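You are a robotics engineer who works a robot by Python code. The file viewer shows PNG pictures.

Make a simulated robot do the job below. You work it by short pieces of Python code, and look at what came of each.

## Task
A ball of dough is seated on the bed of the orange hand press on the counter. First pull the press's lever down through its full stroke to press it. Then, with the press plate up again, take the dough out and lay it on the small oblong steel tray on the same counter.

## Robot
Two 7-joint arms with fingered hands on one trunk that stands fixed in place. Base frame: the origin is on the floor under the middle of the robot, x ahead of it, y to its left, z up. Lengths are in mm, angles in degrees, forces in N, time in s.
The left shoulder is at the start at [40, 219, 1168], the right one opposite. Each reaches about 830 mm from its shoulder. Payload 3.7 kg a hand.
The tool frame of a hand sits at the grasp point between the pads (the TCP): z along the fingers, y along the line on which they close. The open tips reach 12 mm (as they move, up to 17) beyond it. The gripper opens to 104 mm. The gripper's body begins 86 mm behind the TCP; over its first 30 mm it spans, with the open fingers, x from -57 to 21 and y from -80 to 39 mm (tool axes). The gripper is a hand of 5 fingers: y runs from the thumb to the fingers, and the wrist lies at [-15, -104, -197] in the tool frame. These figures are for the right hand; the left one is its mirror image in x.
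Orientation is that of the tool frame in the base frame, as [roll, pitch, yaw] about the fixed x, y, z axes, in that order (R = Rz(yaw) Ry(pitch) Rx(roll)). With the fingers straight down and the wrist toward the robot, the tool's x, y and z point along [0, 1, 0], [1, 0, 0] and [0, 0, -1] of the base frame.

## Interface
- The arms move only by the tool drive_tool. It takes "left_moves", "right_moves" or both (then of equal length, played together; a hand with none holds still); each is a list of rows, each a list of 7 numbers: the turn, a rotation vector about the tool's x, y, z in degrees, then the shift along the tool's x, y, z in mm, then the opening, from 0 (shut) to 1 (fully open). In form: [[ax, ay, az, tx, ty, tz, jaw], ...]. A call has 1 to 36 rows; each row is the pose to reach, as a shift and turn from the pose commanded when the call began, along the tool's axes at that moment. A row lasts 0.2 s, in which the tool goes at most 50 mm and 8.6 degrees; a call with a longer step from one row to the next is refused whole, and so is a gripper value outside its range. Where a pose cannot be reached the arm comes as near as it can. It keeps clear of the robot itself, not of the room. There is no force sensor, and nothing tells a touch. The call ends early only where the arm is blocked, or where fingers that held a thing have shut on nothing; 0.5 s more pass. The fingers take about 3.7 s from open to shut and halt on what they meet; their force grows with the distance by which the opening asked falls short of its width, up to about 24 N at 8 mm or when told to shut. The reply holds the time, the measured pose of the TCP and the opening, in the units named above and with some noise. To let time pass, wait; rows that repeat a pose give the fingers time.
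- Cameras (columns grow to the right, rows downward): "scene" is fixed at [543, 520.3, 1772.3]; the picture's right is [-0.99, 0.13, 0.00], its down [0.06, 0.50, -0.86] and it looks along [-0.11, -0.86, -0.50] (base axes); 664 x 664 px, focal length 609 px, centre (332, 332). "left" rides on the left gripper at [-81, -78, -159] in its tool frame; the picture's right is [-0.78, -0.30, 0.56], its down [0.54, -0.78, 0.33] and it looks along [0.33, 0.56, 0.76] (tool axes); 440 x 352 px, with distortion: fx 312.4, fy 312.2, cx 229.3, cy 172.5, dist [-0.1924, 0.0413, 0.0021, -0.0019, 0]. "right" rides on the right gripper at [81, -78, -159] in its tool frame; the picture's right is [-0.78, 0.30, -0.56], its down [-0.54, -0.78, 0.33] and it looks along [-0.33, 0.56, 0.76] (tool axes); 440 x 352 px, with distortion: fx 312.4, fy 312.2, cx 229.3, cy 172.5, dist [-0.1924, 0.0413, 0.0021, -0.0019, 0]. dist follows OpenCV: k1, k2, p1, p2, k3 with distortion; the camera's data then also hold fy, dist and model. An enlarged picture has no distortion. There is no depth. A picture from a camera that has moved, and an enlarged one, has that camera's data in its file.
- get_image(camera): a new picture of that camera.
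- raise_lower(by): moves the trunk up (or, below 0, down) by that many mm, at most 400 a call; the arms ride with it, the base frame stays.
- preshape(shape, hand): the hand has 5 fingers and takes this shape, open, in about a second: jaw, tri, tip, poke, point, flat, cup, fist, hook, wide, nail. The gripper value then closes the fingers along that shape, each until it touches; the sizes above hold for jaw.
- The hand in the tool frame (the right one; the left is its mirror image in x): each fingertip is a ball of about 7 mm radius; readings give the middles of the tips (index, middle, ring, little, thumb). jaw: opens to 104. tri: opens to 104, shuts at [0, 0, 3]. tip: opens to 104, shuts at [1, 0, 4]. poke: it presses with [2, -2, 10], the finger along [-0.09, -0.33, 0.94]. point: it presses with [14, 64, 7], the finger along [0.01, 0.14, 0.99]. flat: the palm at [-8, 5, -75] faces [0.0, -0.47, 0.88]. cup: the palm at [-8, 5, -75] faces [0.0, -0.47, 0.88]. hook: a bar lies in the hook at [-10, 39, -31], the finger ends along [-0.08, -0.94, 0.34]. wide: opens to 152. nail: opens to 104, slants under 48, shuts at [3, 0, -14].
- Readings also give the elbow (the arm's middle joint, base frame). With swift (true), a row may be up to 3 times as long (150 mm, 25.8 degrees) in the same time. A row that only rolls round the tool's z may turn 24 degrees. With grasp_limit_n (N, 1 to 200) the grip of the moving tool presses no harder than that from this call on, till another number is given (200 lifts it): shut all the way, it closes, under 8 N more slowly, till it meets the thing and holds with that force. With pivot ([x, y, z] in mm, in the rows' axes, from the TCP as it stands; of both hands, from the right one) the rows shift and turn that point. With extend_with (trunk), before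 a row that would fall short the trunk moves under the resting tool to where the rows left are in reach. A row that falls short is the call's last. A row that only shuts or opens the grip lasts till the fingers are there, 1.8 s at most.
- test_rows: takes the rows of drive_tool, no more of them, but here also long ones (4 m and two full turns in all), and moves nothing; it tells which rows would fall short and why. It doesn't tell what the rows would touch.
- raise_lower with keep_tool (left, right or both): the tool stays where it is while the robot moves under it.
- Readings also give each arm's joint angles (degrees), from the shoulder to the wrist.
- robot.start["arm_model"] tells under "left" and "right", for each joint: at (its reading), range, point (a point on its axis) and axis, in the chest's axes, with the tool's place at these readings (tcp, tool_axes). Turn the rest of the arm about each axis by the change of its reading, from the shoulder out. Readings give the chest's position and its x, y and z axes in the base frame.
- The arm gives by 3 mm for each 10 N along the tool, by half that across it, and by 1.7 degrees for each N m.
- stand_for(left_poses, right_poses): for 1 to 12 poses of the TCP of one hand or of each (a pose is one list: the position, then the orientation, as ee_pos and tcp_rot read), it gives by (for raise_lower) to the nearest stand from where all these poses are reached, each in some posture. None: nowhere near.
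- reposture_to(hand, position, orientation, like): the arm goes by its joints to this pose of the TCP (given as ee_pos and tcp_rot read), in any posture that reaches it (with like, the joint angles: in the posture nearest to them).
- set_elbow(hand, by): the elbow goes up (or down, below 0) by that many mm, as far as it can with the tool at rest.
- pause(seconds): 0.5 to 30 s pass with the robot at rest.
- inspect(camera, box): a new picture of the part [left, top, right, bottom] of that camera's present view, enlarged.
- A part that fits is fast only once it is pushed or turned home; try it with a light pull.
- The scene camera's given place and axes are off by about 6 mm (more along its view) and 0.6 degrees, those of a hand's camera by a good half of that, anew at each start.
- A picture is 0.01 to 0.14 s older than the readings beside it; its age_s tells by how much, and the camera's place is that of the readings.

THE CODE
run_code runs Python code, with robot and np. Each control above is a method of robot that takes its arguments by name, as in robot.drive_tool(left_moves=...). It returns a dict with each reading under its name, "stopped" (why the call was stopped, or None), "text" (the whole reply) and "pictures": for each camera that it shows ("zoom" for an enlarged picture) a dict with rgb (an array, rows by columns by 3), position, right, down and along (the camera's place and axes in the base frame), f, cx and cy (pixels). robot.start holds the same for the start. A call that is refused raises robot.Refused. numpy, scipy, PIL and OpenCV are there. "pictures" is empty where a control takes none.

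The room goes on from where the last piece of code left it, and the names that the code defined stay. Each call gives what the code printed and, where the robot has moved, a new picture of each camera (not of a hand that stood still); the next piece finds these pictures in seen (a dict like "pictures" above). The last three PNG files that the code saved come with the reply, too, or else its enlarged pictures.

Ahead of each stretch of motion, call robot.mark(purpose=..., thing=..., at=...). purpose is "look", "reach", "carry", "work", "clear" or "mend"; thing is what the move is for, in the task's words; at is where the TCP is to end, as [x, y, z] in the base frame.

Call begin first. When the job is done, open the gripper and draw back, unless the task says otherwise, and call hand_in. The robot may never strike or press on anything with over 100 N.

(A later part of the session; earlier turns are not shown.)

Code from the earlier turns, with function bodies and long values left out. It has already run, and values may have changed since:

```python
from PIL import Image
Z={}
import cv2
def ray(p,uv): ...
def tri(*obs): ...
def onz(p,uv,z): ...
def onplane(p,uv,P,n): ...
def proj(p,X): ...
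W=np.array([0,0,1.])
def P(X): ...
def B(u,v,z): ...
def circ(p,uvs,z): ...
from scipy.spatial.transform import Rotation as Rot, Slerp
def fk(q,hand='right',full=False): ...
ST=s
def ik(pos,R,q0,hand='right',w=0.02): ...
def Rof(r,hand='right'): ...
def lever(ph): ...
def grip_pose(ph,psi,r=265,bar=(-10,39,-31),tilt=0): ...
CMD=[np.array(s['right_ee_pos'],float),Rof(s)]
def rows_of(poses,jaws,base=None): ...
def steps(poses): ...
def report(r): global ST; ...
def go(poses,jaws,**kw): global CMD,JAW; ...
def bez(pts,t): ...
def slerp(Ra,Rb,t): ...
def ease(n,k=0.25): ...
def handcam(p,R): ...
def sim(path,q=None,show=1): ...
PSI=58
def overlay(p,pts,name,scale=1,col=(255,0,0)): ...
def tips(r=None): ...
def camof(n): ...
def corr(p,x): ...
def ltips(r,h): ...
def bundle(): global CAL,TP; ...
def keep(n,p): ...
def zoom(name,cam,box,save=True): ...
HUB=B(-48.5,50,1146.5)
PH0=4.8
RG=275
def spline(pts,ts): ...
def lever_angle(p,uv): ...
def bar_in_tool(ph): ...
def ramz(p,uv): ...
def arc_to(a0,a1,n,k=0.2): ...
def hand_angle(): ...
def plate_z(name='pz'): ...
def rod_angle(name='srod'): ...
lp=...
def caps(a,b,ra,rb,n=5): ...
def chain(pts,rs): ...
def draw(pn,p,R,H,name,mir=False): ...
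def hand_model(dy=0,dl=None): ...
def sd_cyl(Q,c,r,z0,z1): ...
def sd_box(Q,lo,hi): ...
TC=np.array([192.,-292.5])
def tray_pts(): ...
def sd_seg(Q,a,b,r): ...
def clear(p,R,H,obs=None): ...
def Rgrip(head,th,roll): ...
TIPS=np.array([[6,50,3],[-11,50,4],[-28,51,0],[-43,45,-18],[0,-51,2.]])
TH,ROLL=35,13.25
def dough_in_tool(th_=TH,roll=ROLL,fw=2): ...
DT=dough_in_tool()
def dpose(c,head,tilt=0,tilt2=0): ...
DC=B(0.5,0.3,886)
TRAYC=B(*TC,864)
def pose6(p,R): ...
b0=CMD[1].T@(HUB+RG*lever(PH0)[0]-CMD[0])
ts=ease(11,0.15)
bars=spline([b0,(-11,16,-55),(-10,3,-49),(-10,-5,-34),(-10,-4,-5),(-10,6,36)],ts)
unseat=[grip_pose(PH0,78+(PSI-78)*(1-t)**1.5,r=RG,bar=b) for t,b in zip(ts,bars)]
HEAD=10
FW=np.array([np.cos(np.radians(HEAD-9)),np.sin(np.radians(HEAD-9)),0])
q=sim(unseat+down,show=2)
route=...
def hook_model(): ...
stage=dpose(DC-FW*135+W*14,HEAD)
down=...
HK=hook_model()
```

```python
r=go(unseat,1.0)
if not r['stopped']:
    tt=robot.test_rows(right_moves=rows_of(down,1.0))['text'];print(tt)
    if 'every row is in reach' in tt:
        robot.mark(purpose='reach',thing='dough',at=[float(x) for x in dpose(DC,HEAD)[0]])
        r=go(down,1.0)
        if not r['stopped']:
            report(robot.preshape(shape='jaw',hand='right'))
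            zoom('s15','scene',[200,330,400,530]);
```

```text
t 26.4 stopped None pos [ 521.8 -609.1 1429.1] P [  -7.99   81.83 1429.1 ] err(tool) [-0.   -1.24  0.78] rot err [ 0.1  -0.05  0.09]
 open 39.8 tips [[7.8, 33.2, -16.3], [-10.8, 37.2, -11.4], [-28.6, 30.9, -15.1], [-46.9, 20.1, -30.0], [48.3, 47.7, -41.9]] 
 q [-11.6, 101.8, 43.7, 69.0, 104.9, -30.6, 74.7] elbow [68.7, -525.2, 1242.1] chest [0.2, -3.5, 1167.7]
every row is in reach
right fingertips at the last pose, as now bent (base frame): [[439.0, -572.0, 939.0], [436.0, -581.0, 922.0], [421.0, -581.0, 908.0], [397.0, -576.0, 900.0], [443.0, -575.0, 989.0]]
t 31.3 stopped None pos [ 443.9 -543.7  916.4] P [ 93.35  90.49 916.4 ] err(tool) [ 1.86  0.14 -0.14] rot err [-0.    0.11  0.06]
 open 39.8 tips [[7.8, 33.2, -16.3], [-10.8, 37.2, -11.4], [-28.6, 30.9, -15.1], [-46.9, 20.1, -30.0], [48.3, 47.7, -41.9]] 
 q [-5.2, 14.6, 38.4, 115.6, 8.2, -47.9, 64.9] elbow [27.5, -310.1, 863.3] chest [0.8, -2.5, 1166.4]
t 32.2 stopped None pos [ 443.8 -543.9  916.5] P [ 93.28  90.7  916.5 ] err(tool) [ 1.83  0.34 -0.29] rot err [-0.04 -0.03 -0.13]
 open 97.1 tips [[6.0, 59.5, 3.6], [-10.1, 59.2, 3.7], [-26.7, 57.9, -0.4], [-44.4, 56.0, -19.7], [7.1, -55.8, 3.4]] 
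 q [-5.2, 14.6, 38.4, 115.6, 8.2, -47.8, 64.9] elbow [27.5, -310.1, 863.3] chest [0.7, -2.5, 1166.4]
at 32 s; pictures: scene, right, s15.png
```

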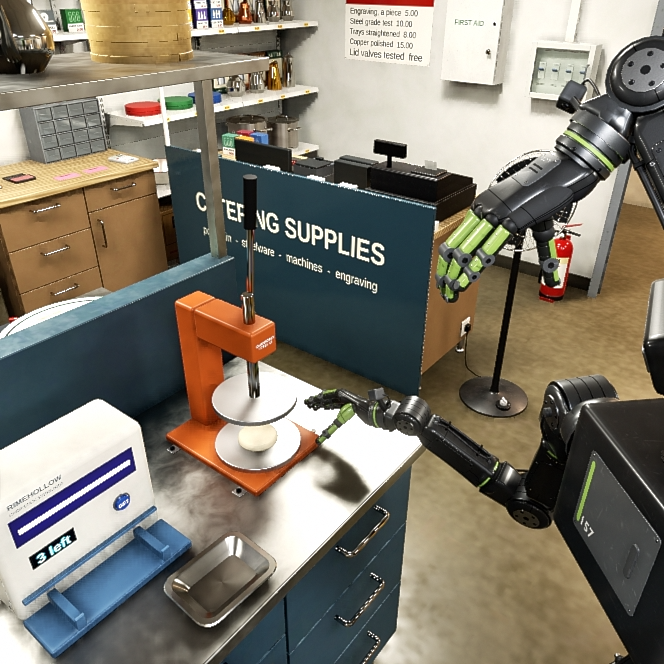

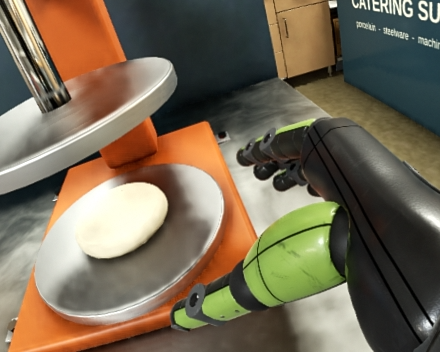

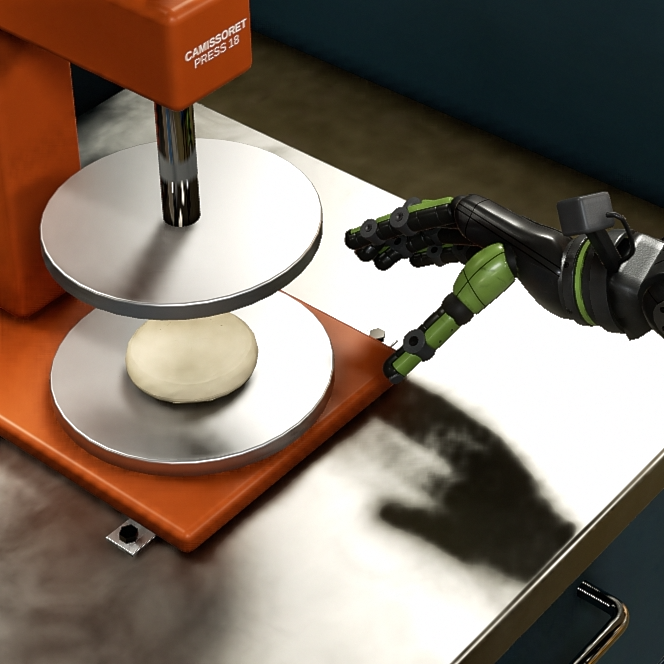

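```python
keep('R2',seen['right'])
zoom('r4','right',[55,165,195,277],False);zoom('r5','right',[10,140,260,340],False)
def ring(c,r_,z,n=48): return [B(c[0]+r_*np.cos(a),c[1]+r_*np.sin(a),z) for a in np.linspace(0,2*np.pi,n,endpoint=False)]
jt=[np.array(ST['right_ee_pos'])+Rof(ST)@np.array(t) for t in [[6,59,3],[-11,59,4],[-28,60,0],[-43,57,-19],[0,-60,2]]]
pts=ring((0,0),94.5,878)+ring((0.5,0.3),45.5,886)+ring((0,0),90,988)+ring((0,0),90,1000)+jt
overlay('R2',pts,'o1',2);overlay('r4',pts,'o2',2);overlay('s15',pts,'o3',1.5)
```

```text
at 32 s; pictures: o1.png, o2.png, o3.png
```

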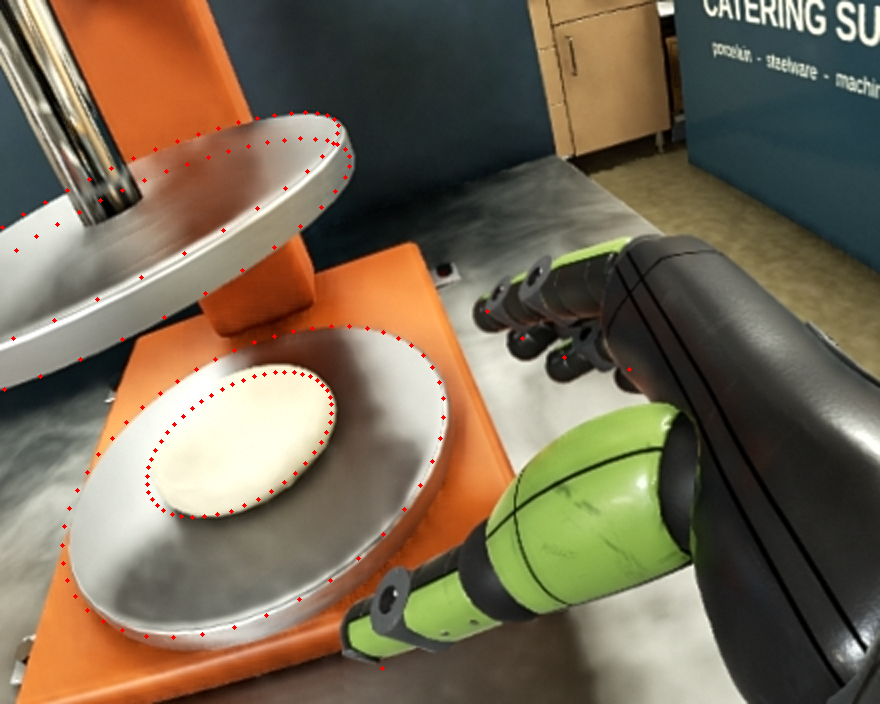

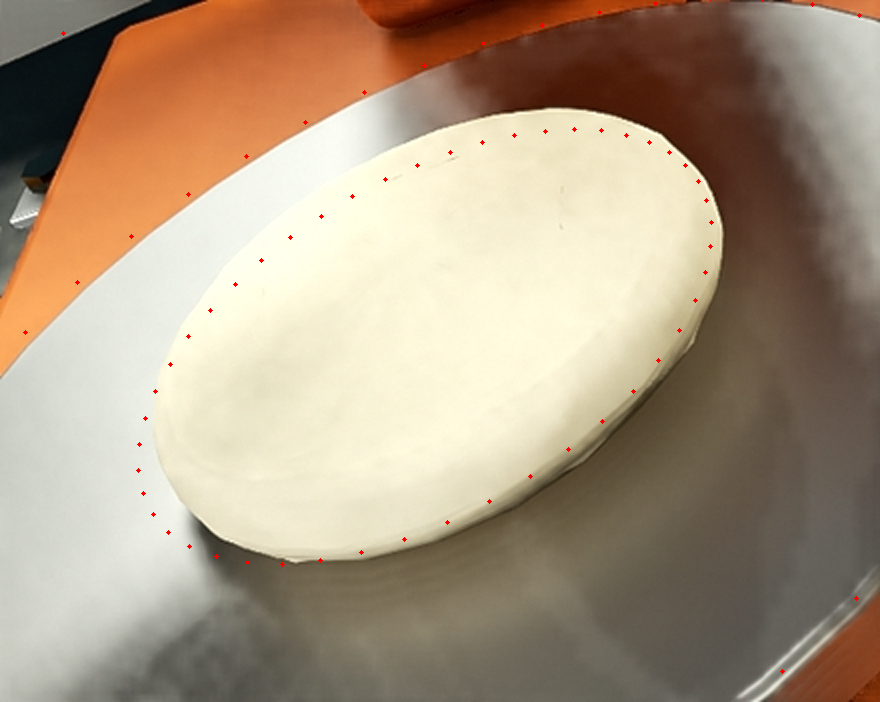

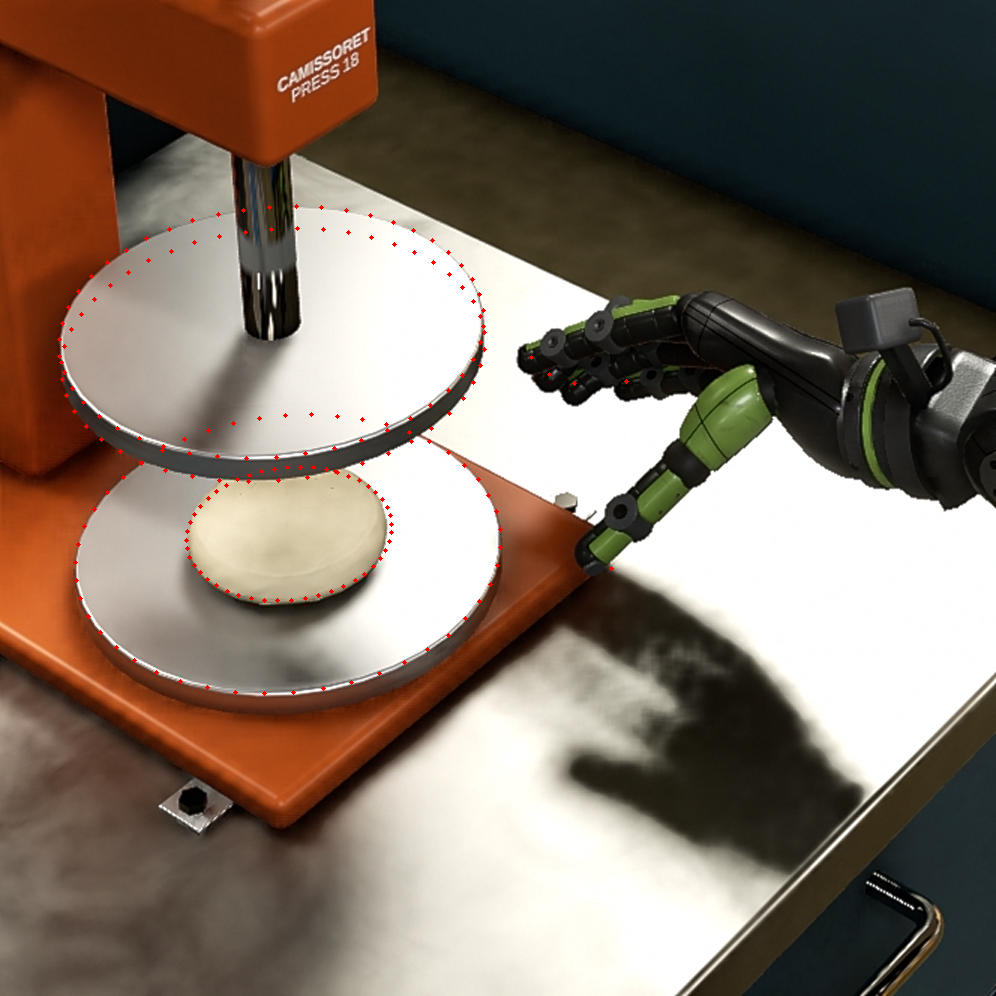

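```python
lpR=np.array([(70,535),(85,590),(120,620),(175,631),(250,616),(320,581),(385,530),(430,470),(446,410),(425,355),(360,327),(290,331),(200,368),(130,422),(88,480)])/2
for z in (877,878,879,880,881): print(z,circ('R2',lpR,z),circ('s14',lp,z))
_hm=hand_model
def hand_model(dy=0,dl=None):
    H=_hm(dy,dl);pal=[]
    for x,x2 in ((-44,-38),(-25,-24),(-5,-10),(9,2)): pal+=caps((x,18,-86),(x2,-34,-115),14,18)
    H['palm']=np.array(pal,float);H['flange']=np.array(caps((-15,-62,-138),(-15,-80,-163),35,35,3),float)
    return H
zoom('s16','scene',[290,360,420,490],False)
draw('s16',np.array(ST['right_ee_pos']),Rof(ST),hand_model(),'o1')
TH,ROLL=38,11.3
DT=dough_in_tool(TH,ROLL,1);print(DT)
pG,RG_=dpose(DC+W*1.5,HEAD)
print(clear(pG,RG_,hand_model()),'\n',clear(pG,RG_,hand_model(9,15)))
print('tips',P(pG+TIPS@RG_.T)-[0,0,878.5])
ins=[]
for t in ease(9,0.25):
    p,R=dpose(bez([DC-FW*135+W*14,DC-FW*70+W*6,DC+W*3],t),HEAD)
    ins.append((p,slerp(CMD[1],R,min(1,t*1.5))));print(clear(*ins[-1],hand_model(),['upper','lower','dough']))
print(robot.test_rows(right_moves=rows_of(ins,1.0))['text'])
```

```text
877 (array([-2.26,  2.08, 93.61]), np.float64(0.8390919500183855)) (array([-0.96,  1.17, 94.7 ]), np.float64(1.823331491367611))
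878 (array([-0.93,  2.62, 93.06]), np.float64(0.8342141339266362)) (array([-0.09,  0.35, 94.59]), np.float64(1.8212910174330403))
879 (array([ 0.4 ,  3.16, 92.52]), np.float64(0.8293362360636678)) (array([ 0.77, -0.46, 94.49]), np.float64(1.819250646096748))
880 (array([ 1.73,  3.69, 91.97]), np.float64(0.8244585260776489)) (array([ 1.64, -1.28, 94.38]), np.float64(1.8172103298152535))
881 (array([ 3.07,  4.23, 91.43]), np.float64(0.8195807704270095)) (array([ 2.5 , -2.09, 94.27]), np.float64(1.8151699055895705))
[-14.76  -0.35   2.86]
{'upper': (6.0, 'palm'), 'lower': (1.2, 'thumb'), 'base': (12.2, 'thumb'), 'col': (45.6, 'index'), 'head': (91.1, 'cam'), 'counter': (29.2, 'thumb'), 'tray': (189.3, 'thumb'), 'machine': (215.5, 'thumb'), 'blue': (217.9, 'thumb'), 'dough': (5.7, 'thumb'), 'lever': (175.2, 'index')} 
 {'upper': (6.0, 'palm'), 'lower': (2.2, 'little'), 'base': (13.2, 'little'), 'col': (56.1, 'middle'), 'head': (91.1, 'cam'), 'counter': (30.2, 'little'), 'tray': (197.4, 'thumb'), 'machine': (220.1, 'thumb'), 'blue': (223.0, 'thumb'), 'dough': (-1.1, 'thumb'), 'lever': (175.2, 'index')}
tips [[-44.7   16.31  34.82]
 [-41.38  25.81  21.08]
 [-36.1   38.75  10.56]
 [-17.94  54.61   8.66]
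 [ 38.25 -36.51  11.  ]]
{'upper': (55.9, 'index'), 'lower': (44.7, 'middle'), 'dough': (78.7, 'index')}
{'upper': (48.9, 'index'), 'lower': (35.4, 'thumb'), 'dough': (67.7, 'index')}
{'upper': (38.1, 'index'), 'lower': (20.1, 'thumb'), 'dough': (52.4, 'index')}
{'upper': (27.0, 'index'), 'lower': (8.5, 'thumb'), 'dough': (38.7, 'index')}
{'upper': (15.4, 'index'), 'lower': (5.9, 'thumb'), 'dough': (25.7, 'middle')}
{'upper': (7.7, 'palm'), 'lower': (4.8, 'thumb'), 'dough': (15.7, 'middle')}
{'upper': (5.6, 'palm'), 'lower': (3.6, 'thumb'), 'dough': (10.8, 'thumb')}
{'upper': (4.8, 'palm'), 'lower': (2.9, 'thumb'), 'dough': (7.1, 'thumb')}
{'upper': (4.6, 'palm'), 'lower': (2.7, 'thumb'), 'dough': (6.4, 'thumb')}
every row is in reach
right fingertips at the last pose, as now bent (base frame): [[596.0, -596.0, 918.0], [587.0, -600.0, 904.0], [574.0, -605.0, 893.0], [549.0, -607.0, 892.0], [577.0, -484.0, 895.0]]
at 32 s; pictures: scene, o1.png
```

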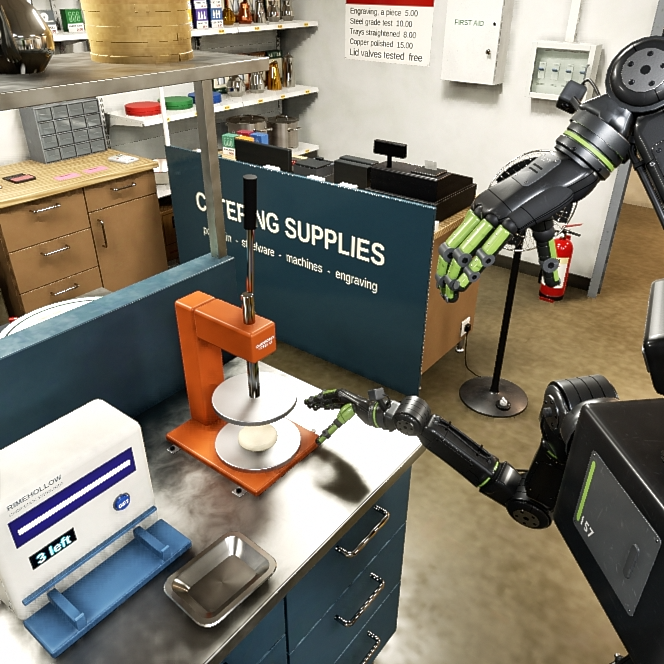

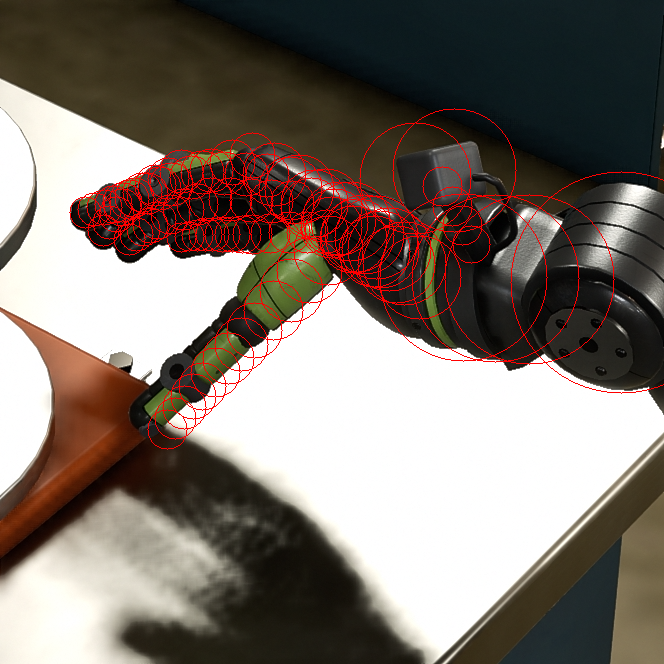

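```python
TH,ROLL=37,11.8
DT=dough_in_tool(TH,ROLL,1)
ins=[]
for t in ease(7,0.25):
    p,R=dpose(bez([DC-FW*135+W*14,DC-FW*80+W*5,DC-FW*28+W*2.5],t),HEAD)
    ins.append((p,slerp(CMD[1],R,min(1,t*1.5))))
print(clear(*ins[-1],hand_model(),['upper','lower','dough']))
r=go(ins,1.0)
print([P(t) for t in tips()])
zoom('s16','scene',[205,360,345,500],False);zoom('r5','right',[70,110,370,350],False)
pts=ring((0,0),93,878.5)+ring((0.5,0.3),45,886)+ring((0,0),90,988)+tips()
overlay('r5',pts,'o2',2);overlay('s16',tips(),'o3',1.5)
```

```text
{'upper': (9.4, 'palm'), 'lower': (2.2, 'thumb'), 'dough': (11.7, 'middle')}
t 34.0 stopped None pos [ 553.3 -539.9  902.7] P [ 18.54  10.57 902.7 ] err(tool) [ 2.15 -1.9   1.19] rot err [-0.04 -0.02 -0.02]
 open 96.4 tips [[5.3, 58.1, 3.1], [-10.1, 59.2, 3.7], [-27.7, 59.8, 0.8], [-43.2, 56.9, -19.8], [0.0, -58.8, 1.5]] 
 q [13.8, 15.0, 29.1, 96.5, -3.8, -46.6, 66.5] elbow [128.5, -310.6, 878.6] chest [1.7, -2.5, 1167.8]
[array([-30.83,  38.38, 916.94]), array([-28.77,  47.68, 904.77]), array([-23.89,  60.03, 892.85]), array([ -6.73,  79.48, 892.28]), array([ 64.77, -23.41, 889.75])]
at 34 s; pictures: scene, right, o2.png, o3.png
```

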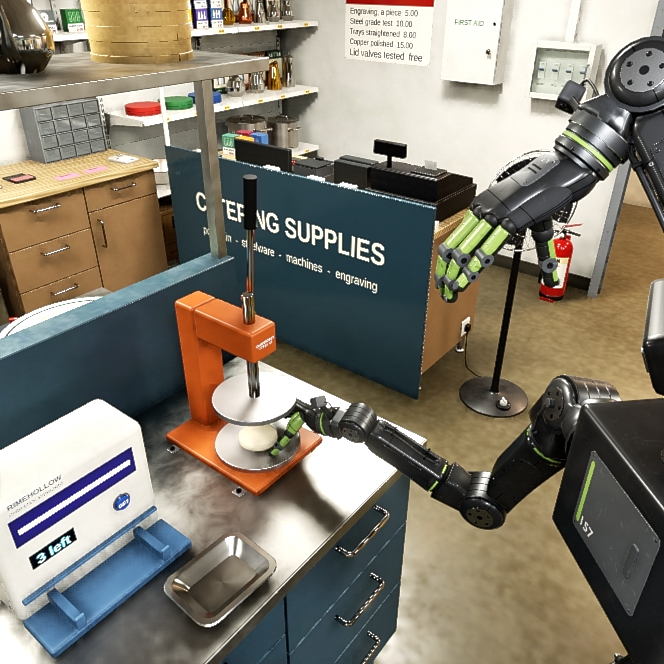

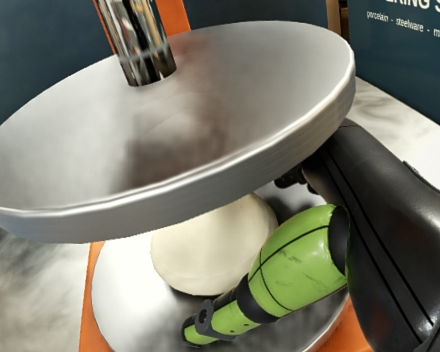

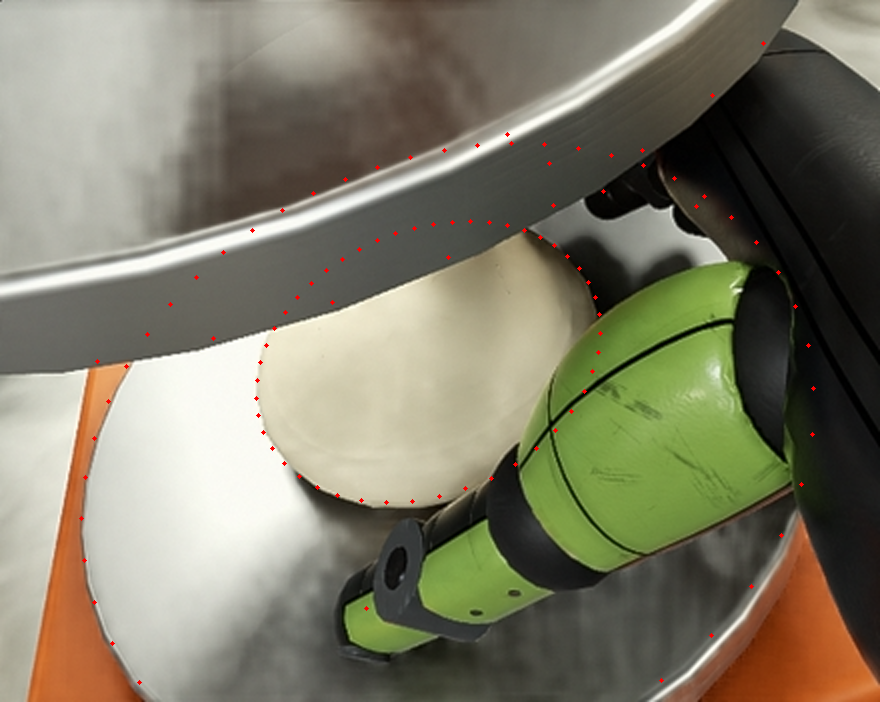

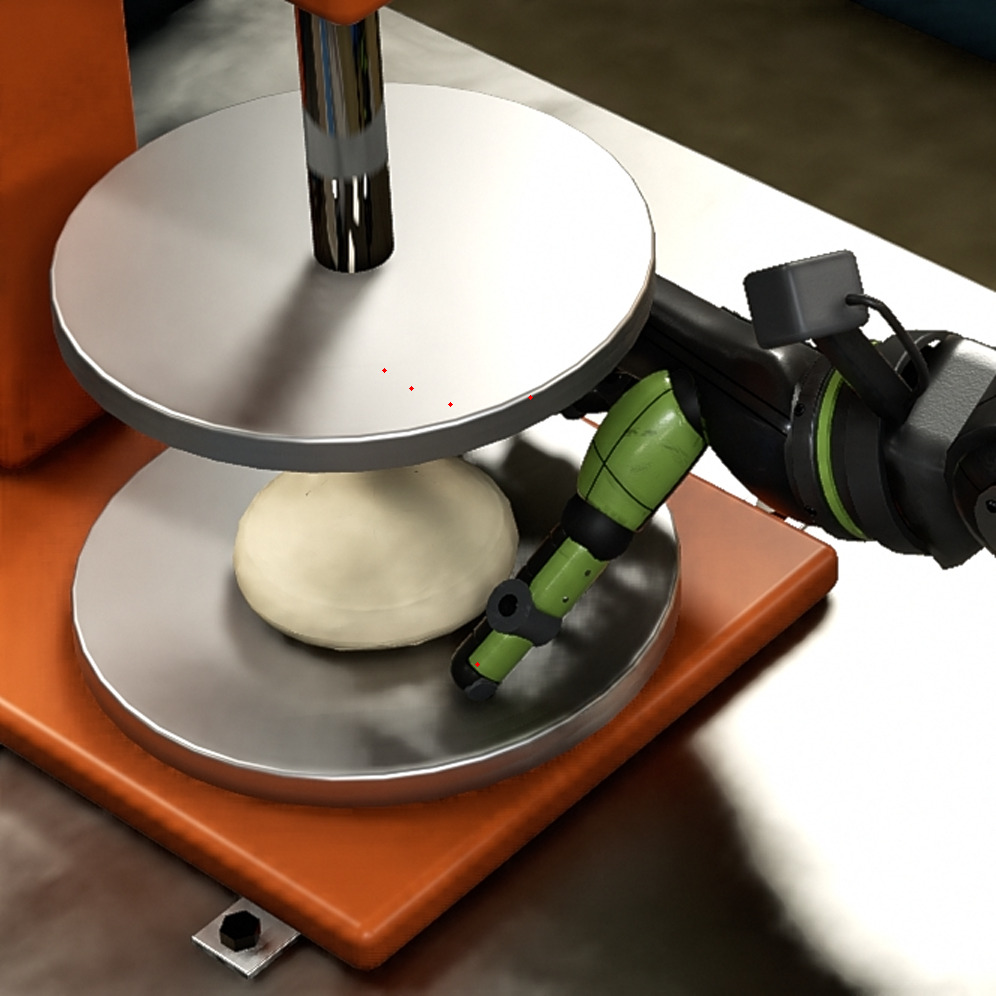

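```python
LEFT=np.cross(W,FW)
cG=DC-FW*1.5-LEFT*1.5+W*0.2
c0=DC-FW*28+W*2.5
r=go([dpose(c0+(cG-c0)*t,HEAD) for t in ease(4,0.3)],1.0)
print([P(t) for t in tips()])
zoom('s16','scene',[205,360,345,500])
r=go([tuple(CMD)],0.72,grasp_limit_n=8)
print([P(t) for t in tips()])
zoom('s17','scene',[205,360,345,500]);zoom('r5','right',[70,110,370,350],False);overlay('r5',tips(),'o2',2)
```

```text
t 37.3 stopped None pos [ 579.2 -540.9  901.5] P [ -0.51  -7.   901.5 ] err(tool) [ 2.67 -1.82  0.04] rot err [0.02 0.11 0.22]
 open 96.4 tips [[5.3, 58.1, 3.1], [-10.1, 59.2, 3.7], [-27.7, 59.8, 0.8], [-43.2, 56.9, -19.8], [0.7, -59.9, 2.5]] 
 q [18.4, 15.1, 27.8, 90.6, -5.9, -44.7, 66.7] elbow [152.1, -312.7, 886.2] chest [1.4, -2.2, 1167.8]
[array([-49.87,  20.92, 915.52]), array([-47.79,  30.17, 903.32]), array([-42.87,  42.46, 891.35]), array([-25.69,  61.89, 890.73]), array([ 45.88, -42.71, 888.53])]
t 38.9 stopped None pos [ 579.  -541.3  901.3] P [ -0.65  -6.57 901.3 ] err(tool) [ 2.3  -1.51 -0.01] rot err [-0.13  0.07 -0.25]
 open 68.3 tips [[6.6, 40.2, 4.6], [-11.4, 43.1, 4.1], [-28.1, 39.7, -0.5], [-40.7, 41.9, -14.3], [1.0, -39.5, 3.4]] 
 q [18.4, 15.0, 27.8, 90.6, -6.3, -44.5, 66.6] elbow [151.1, -310.1, 883.5] chest [1.5, -2.3, 1167.8]
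[array([-36.79,   9.44, 912.17]), array([-35.08,  21.95, 899.  ]), array([-26.3 ,  32.54, 887.94]), array([-17.68,  49.21, 886.67]), array([ 28.85, -31.32, 891.82])]
at 39 s; pictures: scene, right, s16.png, s17.png, o2.png
```

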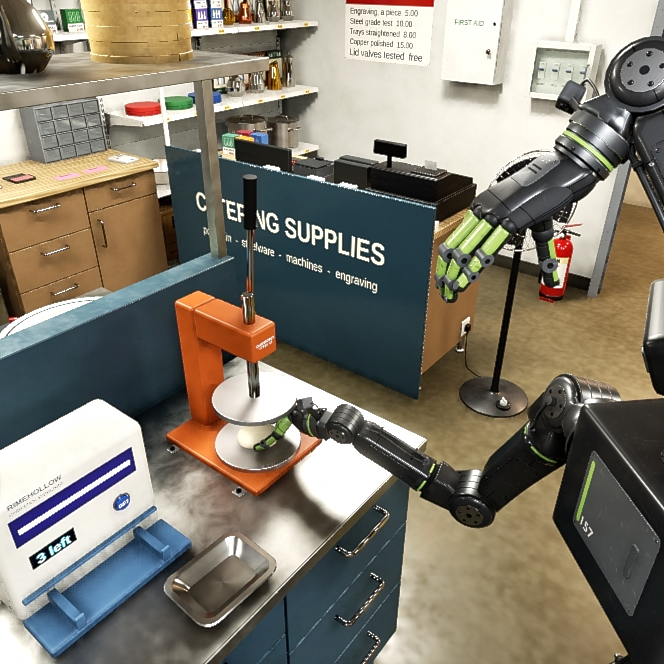

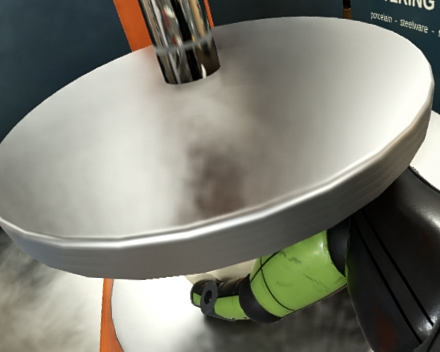

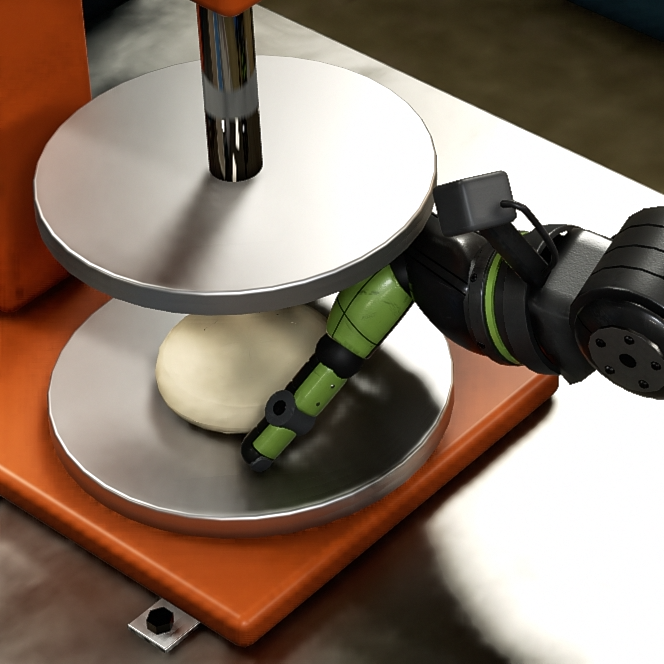

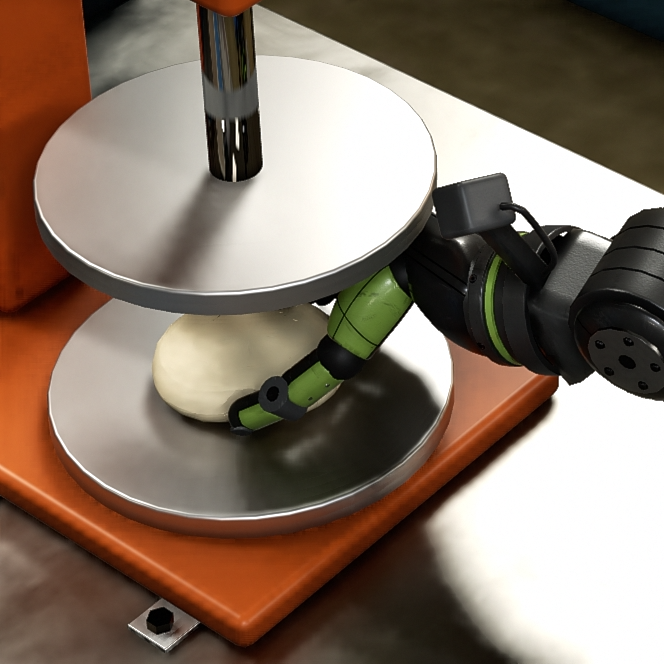

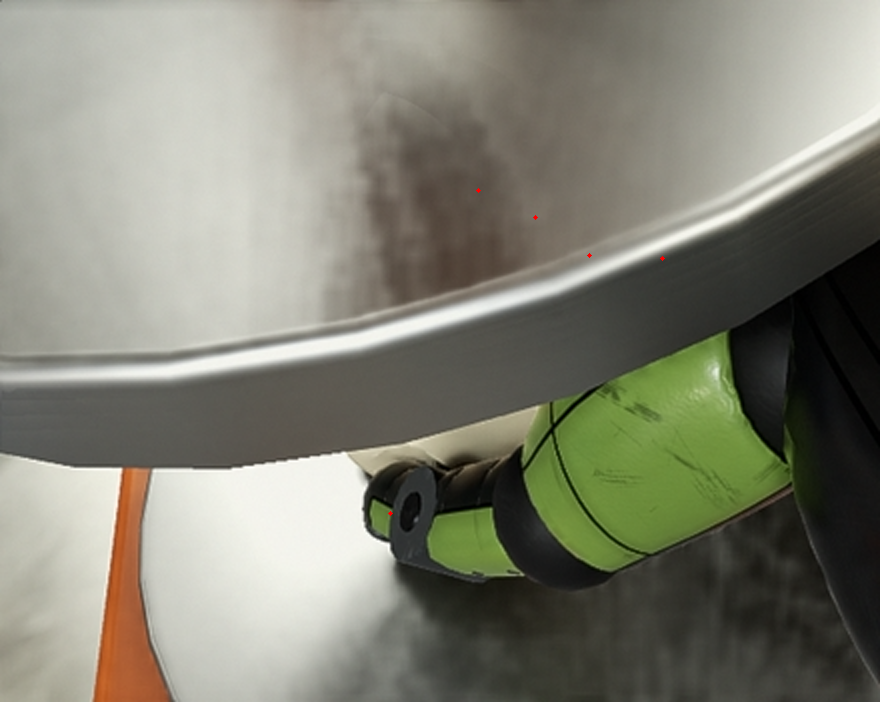

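```python
HC=hand_model(19,19)
for b in (0,15,30,45,60,75,90,110): print(b,clear(*dpose(cG-FW*b,HEAD),HC,['upper']))
zoom('s18','scene',[220,400,300,480])
robot.mark(purpose='carry',thing='dough',at=[float(x) for x in dpose(B(*TC,868),5)[0]])
out1=[dpose(bez([cG,cG+W*5,cG+W*4-FW*18,cG+W*7.5-FW*42],t),HEAD) for t in ease(7,0.25)]
print([clear(p,R,HC,['upper'])['upper'][0] for p,R in out1])
r=go(out1,0.72)
print([P(t) for t in tips()])
zoom('s19','scene',[225,385,325,485]);zoom('r5','right',[70,110,370,350],False);overlay('r5',tips(),'o2',2)
```

```text
0 {'upper': (9.1, 'palm')}
15 {'upper': (10.3, 'palm')}
30 {'upper': (12.3, 'palm')}
45 {'upper': (15.3, 'index')}
60 {'upper': (22.6, 'index')}
75 {'upper': (32.2, 'index')}
90 {'upper': (41.7, 'index')}
110 {'upper': (54.2, 'index')}
[8.3, 6.6, 5.8, 5.7, 6.2, 6.9, 7.3]
t 40.8 stopped None pos [ 537.6 -542.2  908.4] P [ 28.04  23.29 908.4 ] err(tool) [ 2.27 -1.33  0.7 ] rot err [-0.06  0.1  -0.04]
 open 68.9 tips [[5.6, 40.8, 4.4], [-11.3, 41.0, 4.1], [-28.2, 37.0, -0.1], [-42.1, 37.9, -13.7], [0.3, -42.4, 3.1]] 
 q [11.7, 15.1, 30.6, 99.9, -2.0, -48.2, 65.4] elbow [116.7, -311.5, 871.9] chest [1.6, -2.6, 1167.8]
[array([ -8.26,  40.41, 918.59]), array([ -4.69,  50.6 , 905.58]), array([  4.43,  60.69, 894.  ]), array([ 14.27,  77.27, 891.3 ]), array([ 60.18,  -2.57, 898.09])]
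at 41 s; pictures: scene, right, s18.png, s19.png, o2.png
```

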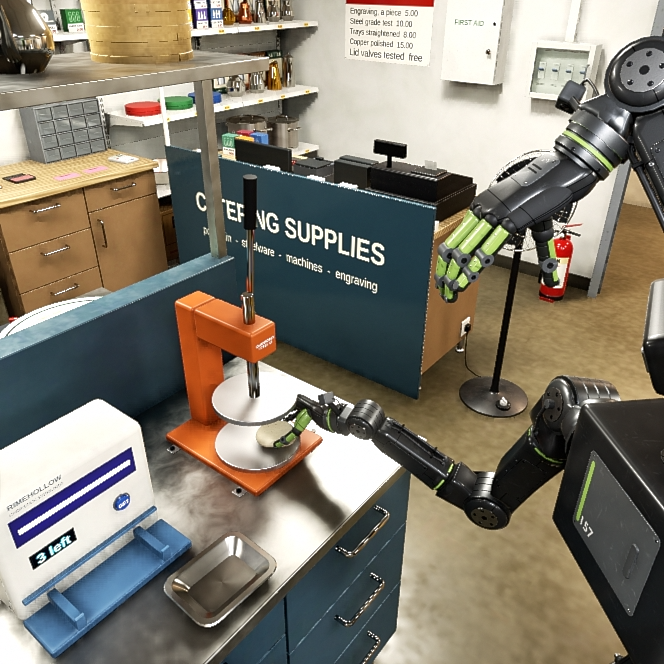

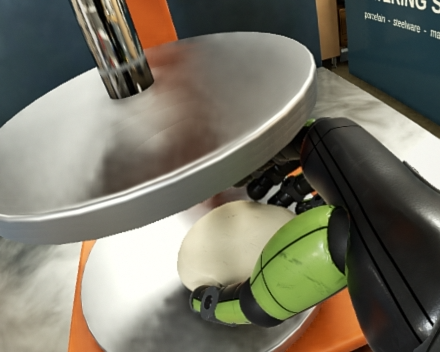

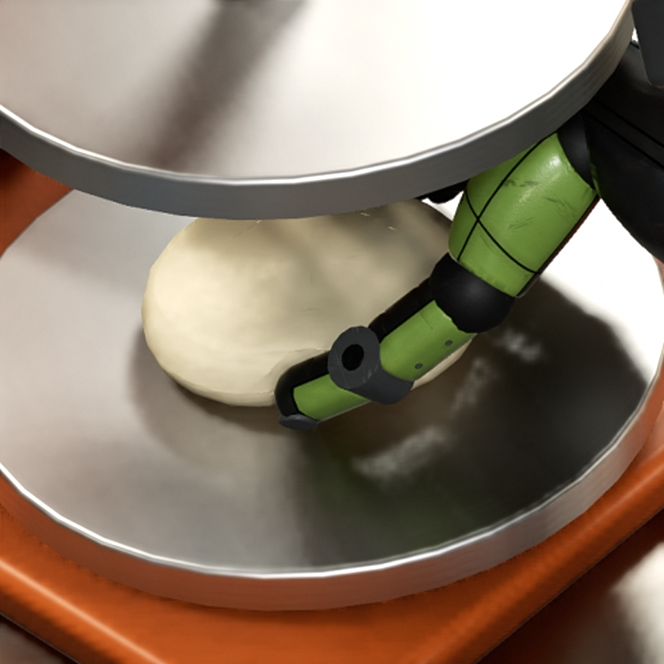

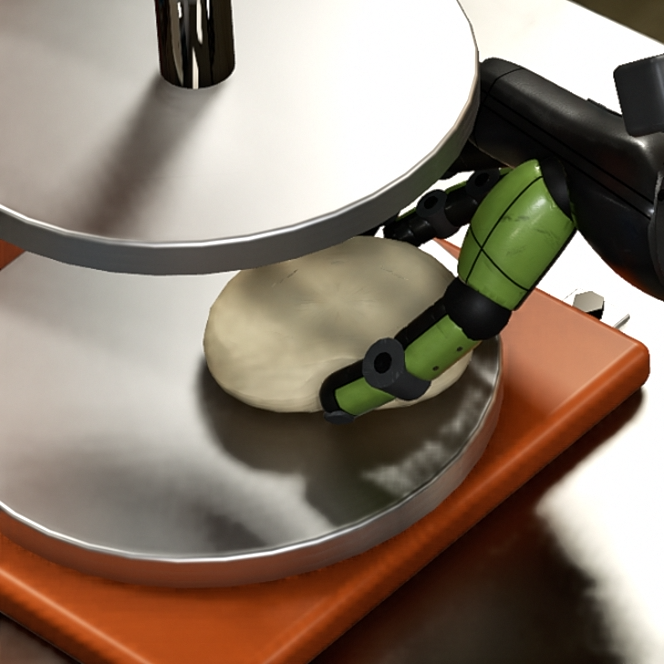

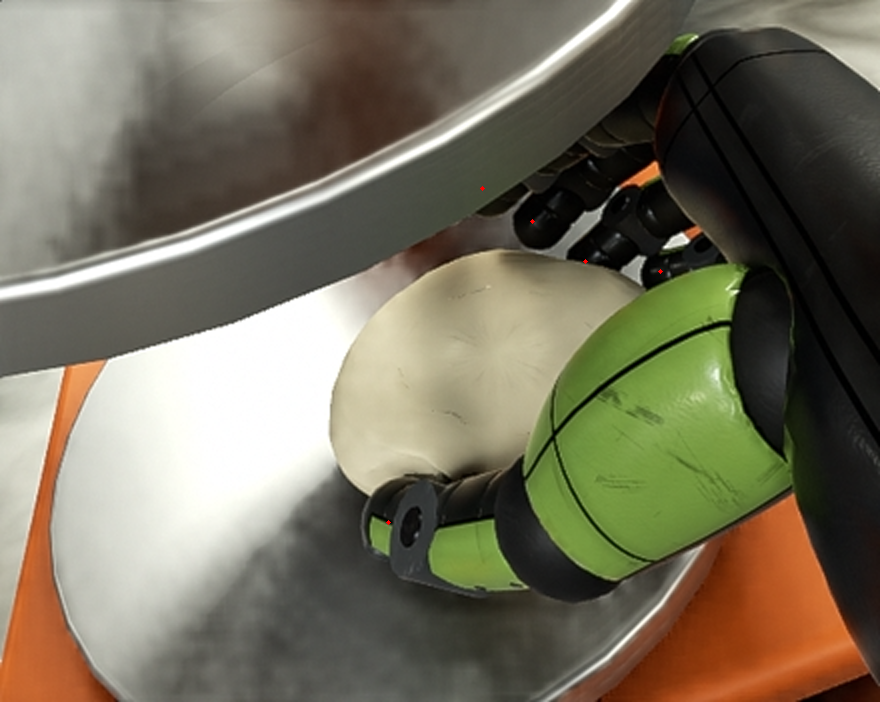

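```python
zoom('s20','scene',[238,396,318,476]);zoom('r6','right',[160,185,330,335],False)
Image.fromarray(cv2.resize(Z['r6']['rgb'],None,fx=2,fy=2,interpolation=cv2.INTER_CUBIC)).save('o2.png')
print(Z['r6']['rgb'].shape)
print('top centre',P(tri(('s19',(335,303)),('r5',(497/2,360/2)))[0]),tri(('s19',(335,303)),('r5',(497/2,360/2)))[1])
print('mark',P(tri(('s19',(287,275)),('r5',(470/2,292/2)))[0]),tri(('s19',(287,275)),('r5',(470/2,292/2)))[1])
```

```text
(351, 440, 3)
top centre [ 27.45  29.51 897.07] [1.1, 1.1]
mark [  5.56  29.01 898.93] [0.5, 0.5]
at 41 s; pictures: s20.png, o2.png
```

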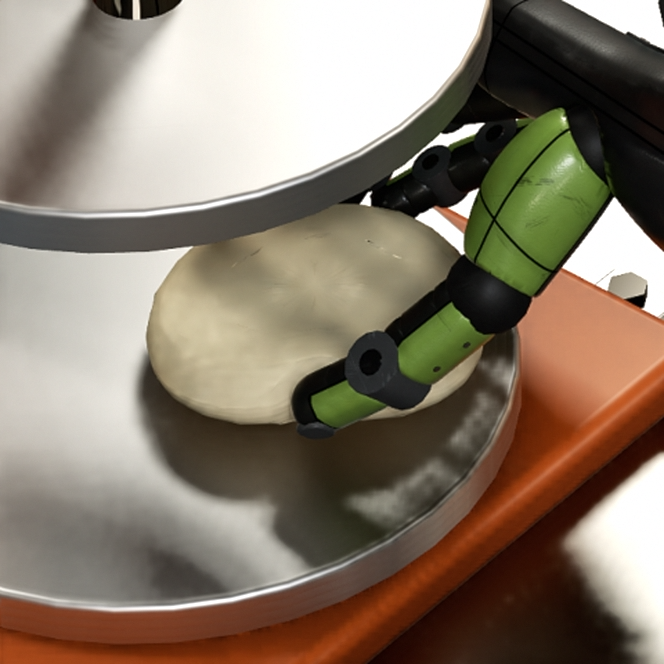

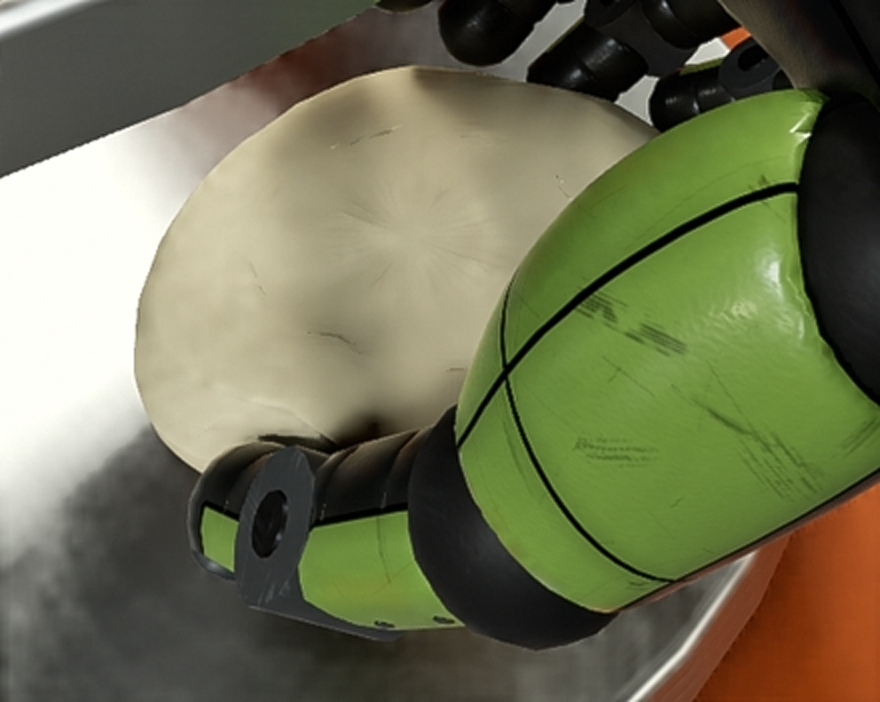

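```python
c1=cG+W*7.5-FW*42;c2=cG+W*17-FW*60
out2=[dpose(bez([c1,c1+W*3-FW*9,c2],t),HEAD) for t in ease(4,0.3)]
print([clear(p,R,HC,['upper'])['upper'][0] for p,R in out2])
r=go(out2,0.72)
print([P(t) for t in tips()])
zoom('s21','scene',[245,392,325,472]);zoom('r7','right',[160,185,330,335],False)
Image.fromarray(cv2.resize(Z['r7']['rgb'],None,fx=2,fy=2,interpolation=cv2.INTER_CUBIC)).save('o2.png')
```

```text
[7.2, 8.4, 9.4, 9.8]
t 42.0 stopped None pos [ 518.1 -543.2  917.1] P [ 41.15  37.76 917.1 ] err(tool) [ 0.62 -1.08 -0.05] rot err [ 0.01  0.12 -0.1 ]
 open 68.8 tips [[5.6, 40.8, 4.4], [-11.3, 41.0, 4.1], [-28.2, 37.0, -0.1], [-42.1, 37.9, -13.7], [0.3, -40.5, 3.8]] 
 q [8.8, 16.3, 31.4, 104.3, 0.0, -50.9, 66.0] elbow [101.5, -316.5, 878.0] chest [1.4, -2.5, 1167.5]
[array([  4.81,  54.82, 927.29]), array([  8.37,  65.02, 914.28]), array([ 17.47,  75.13, 902.7 ]), array([ 27.29,  91.72, 900.  ]), array([ 71.41,  12.62, 906.77])]
at 42 s; pictures: scene, right, s21.png, o2.png
```

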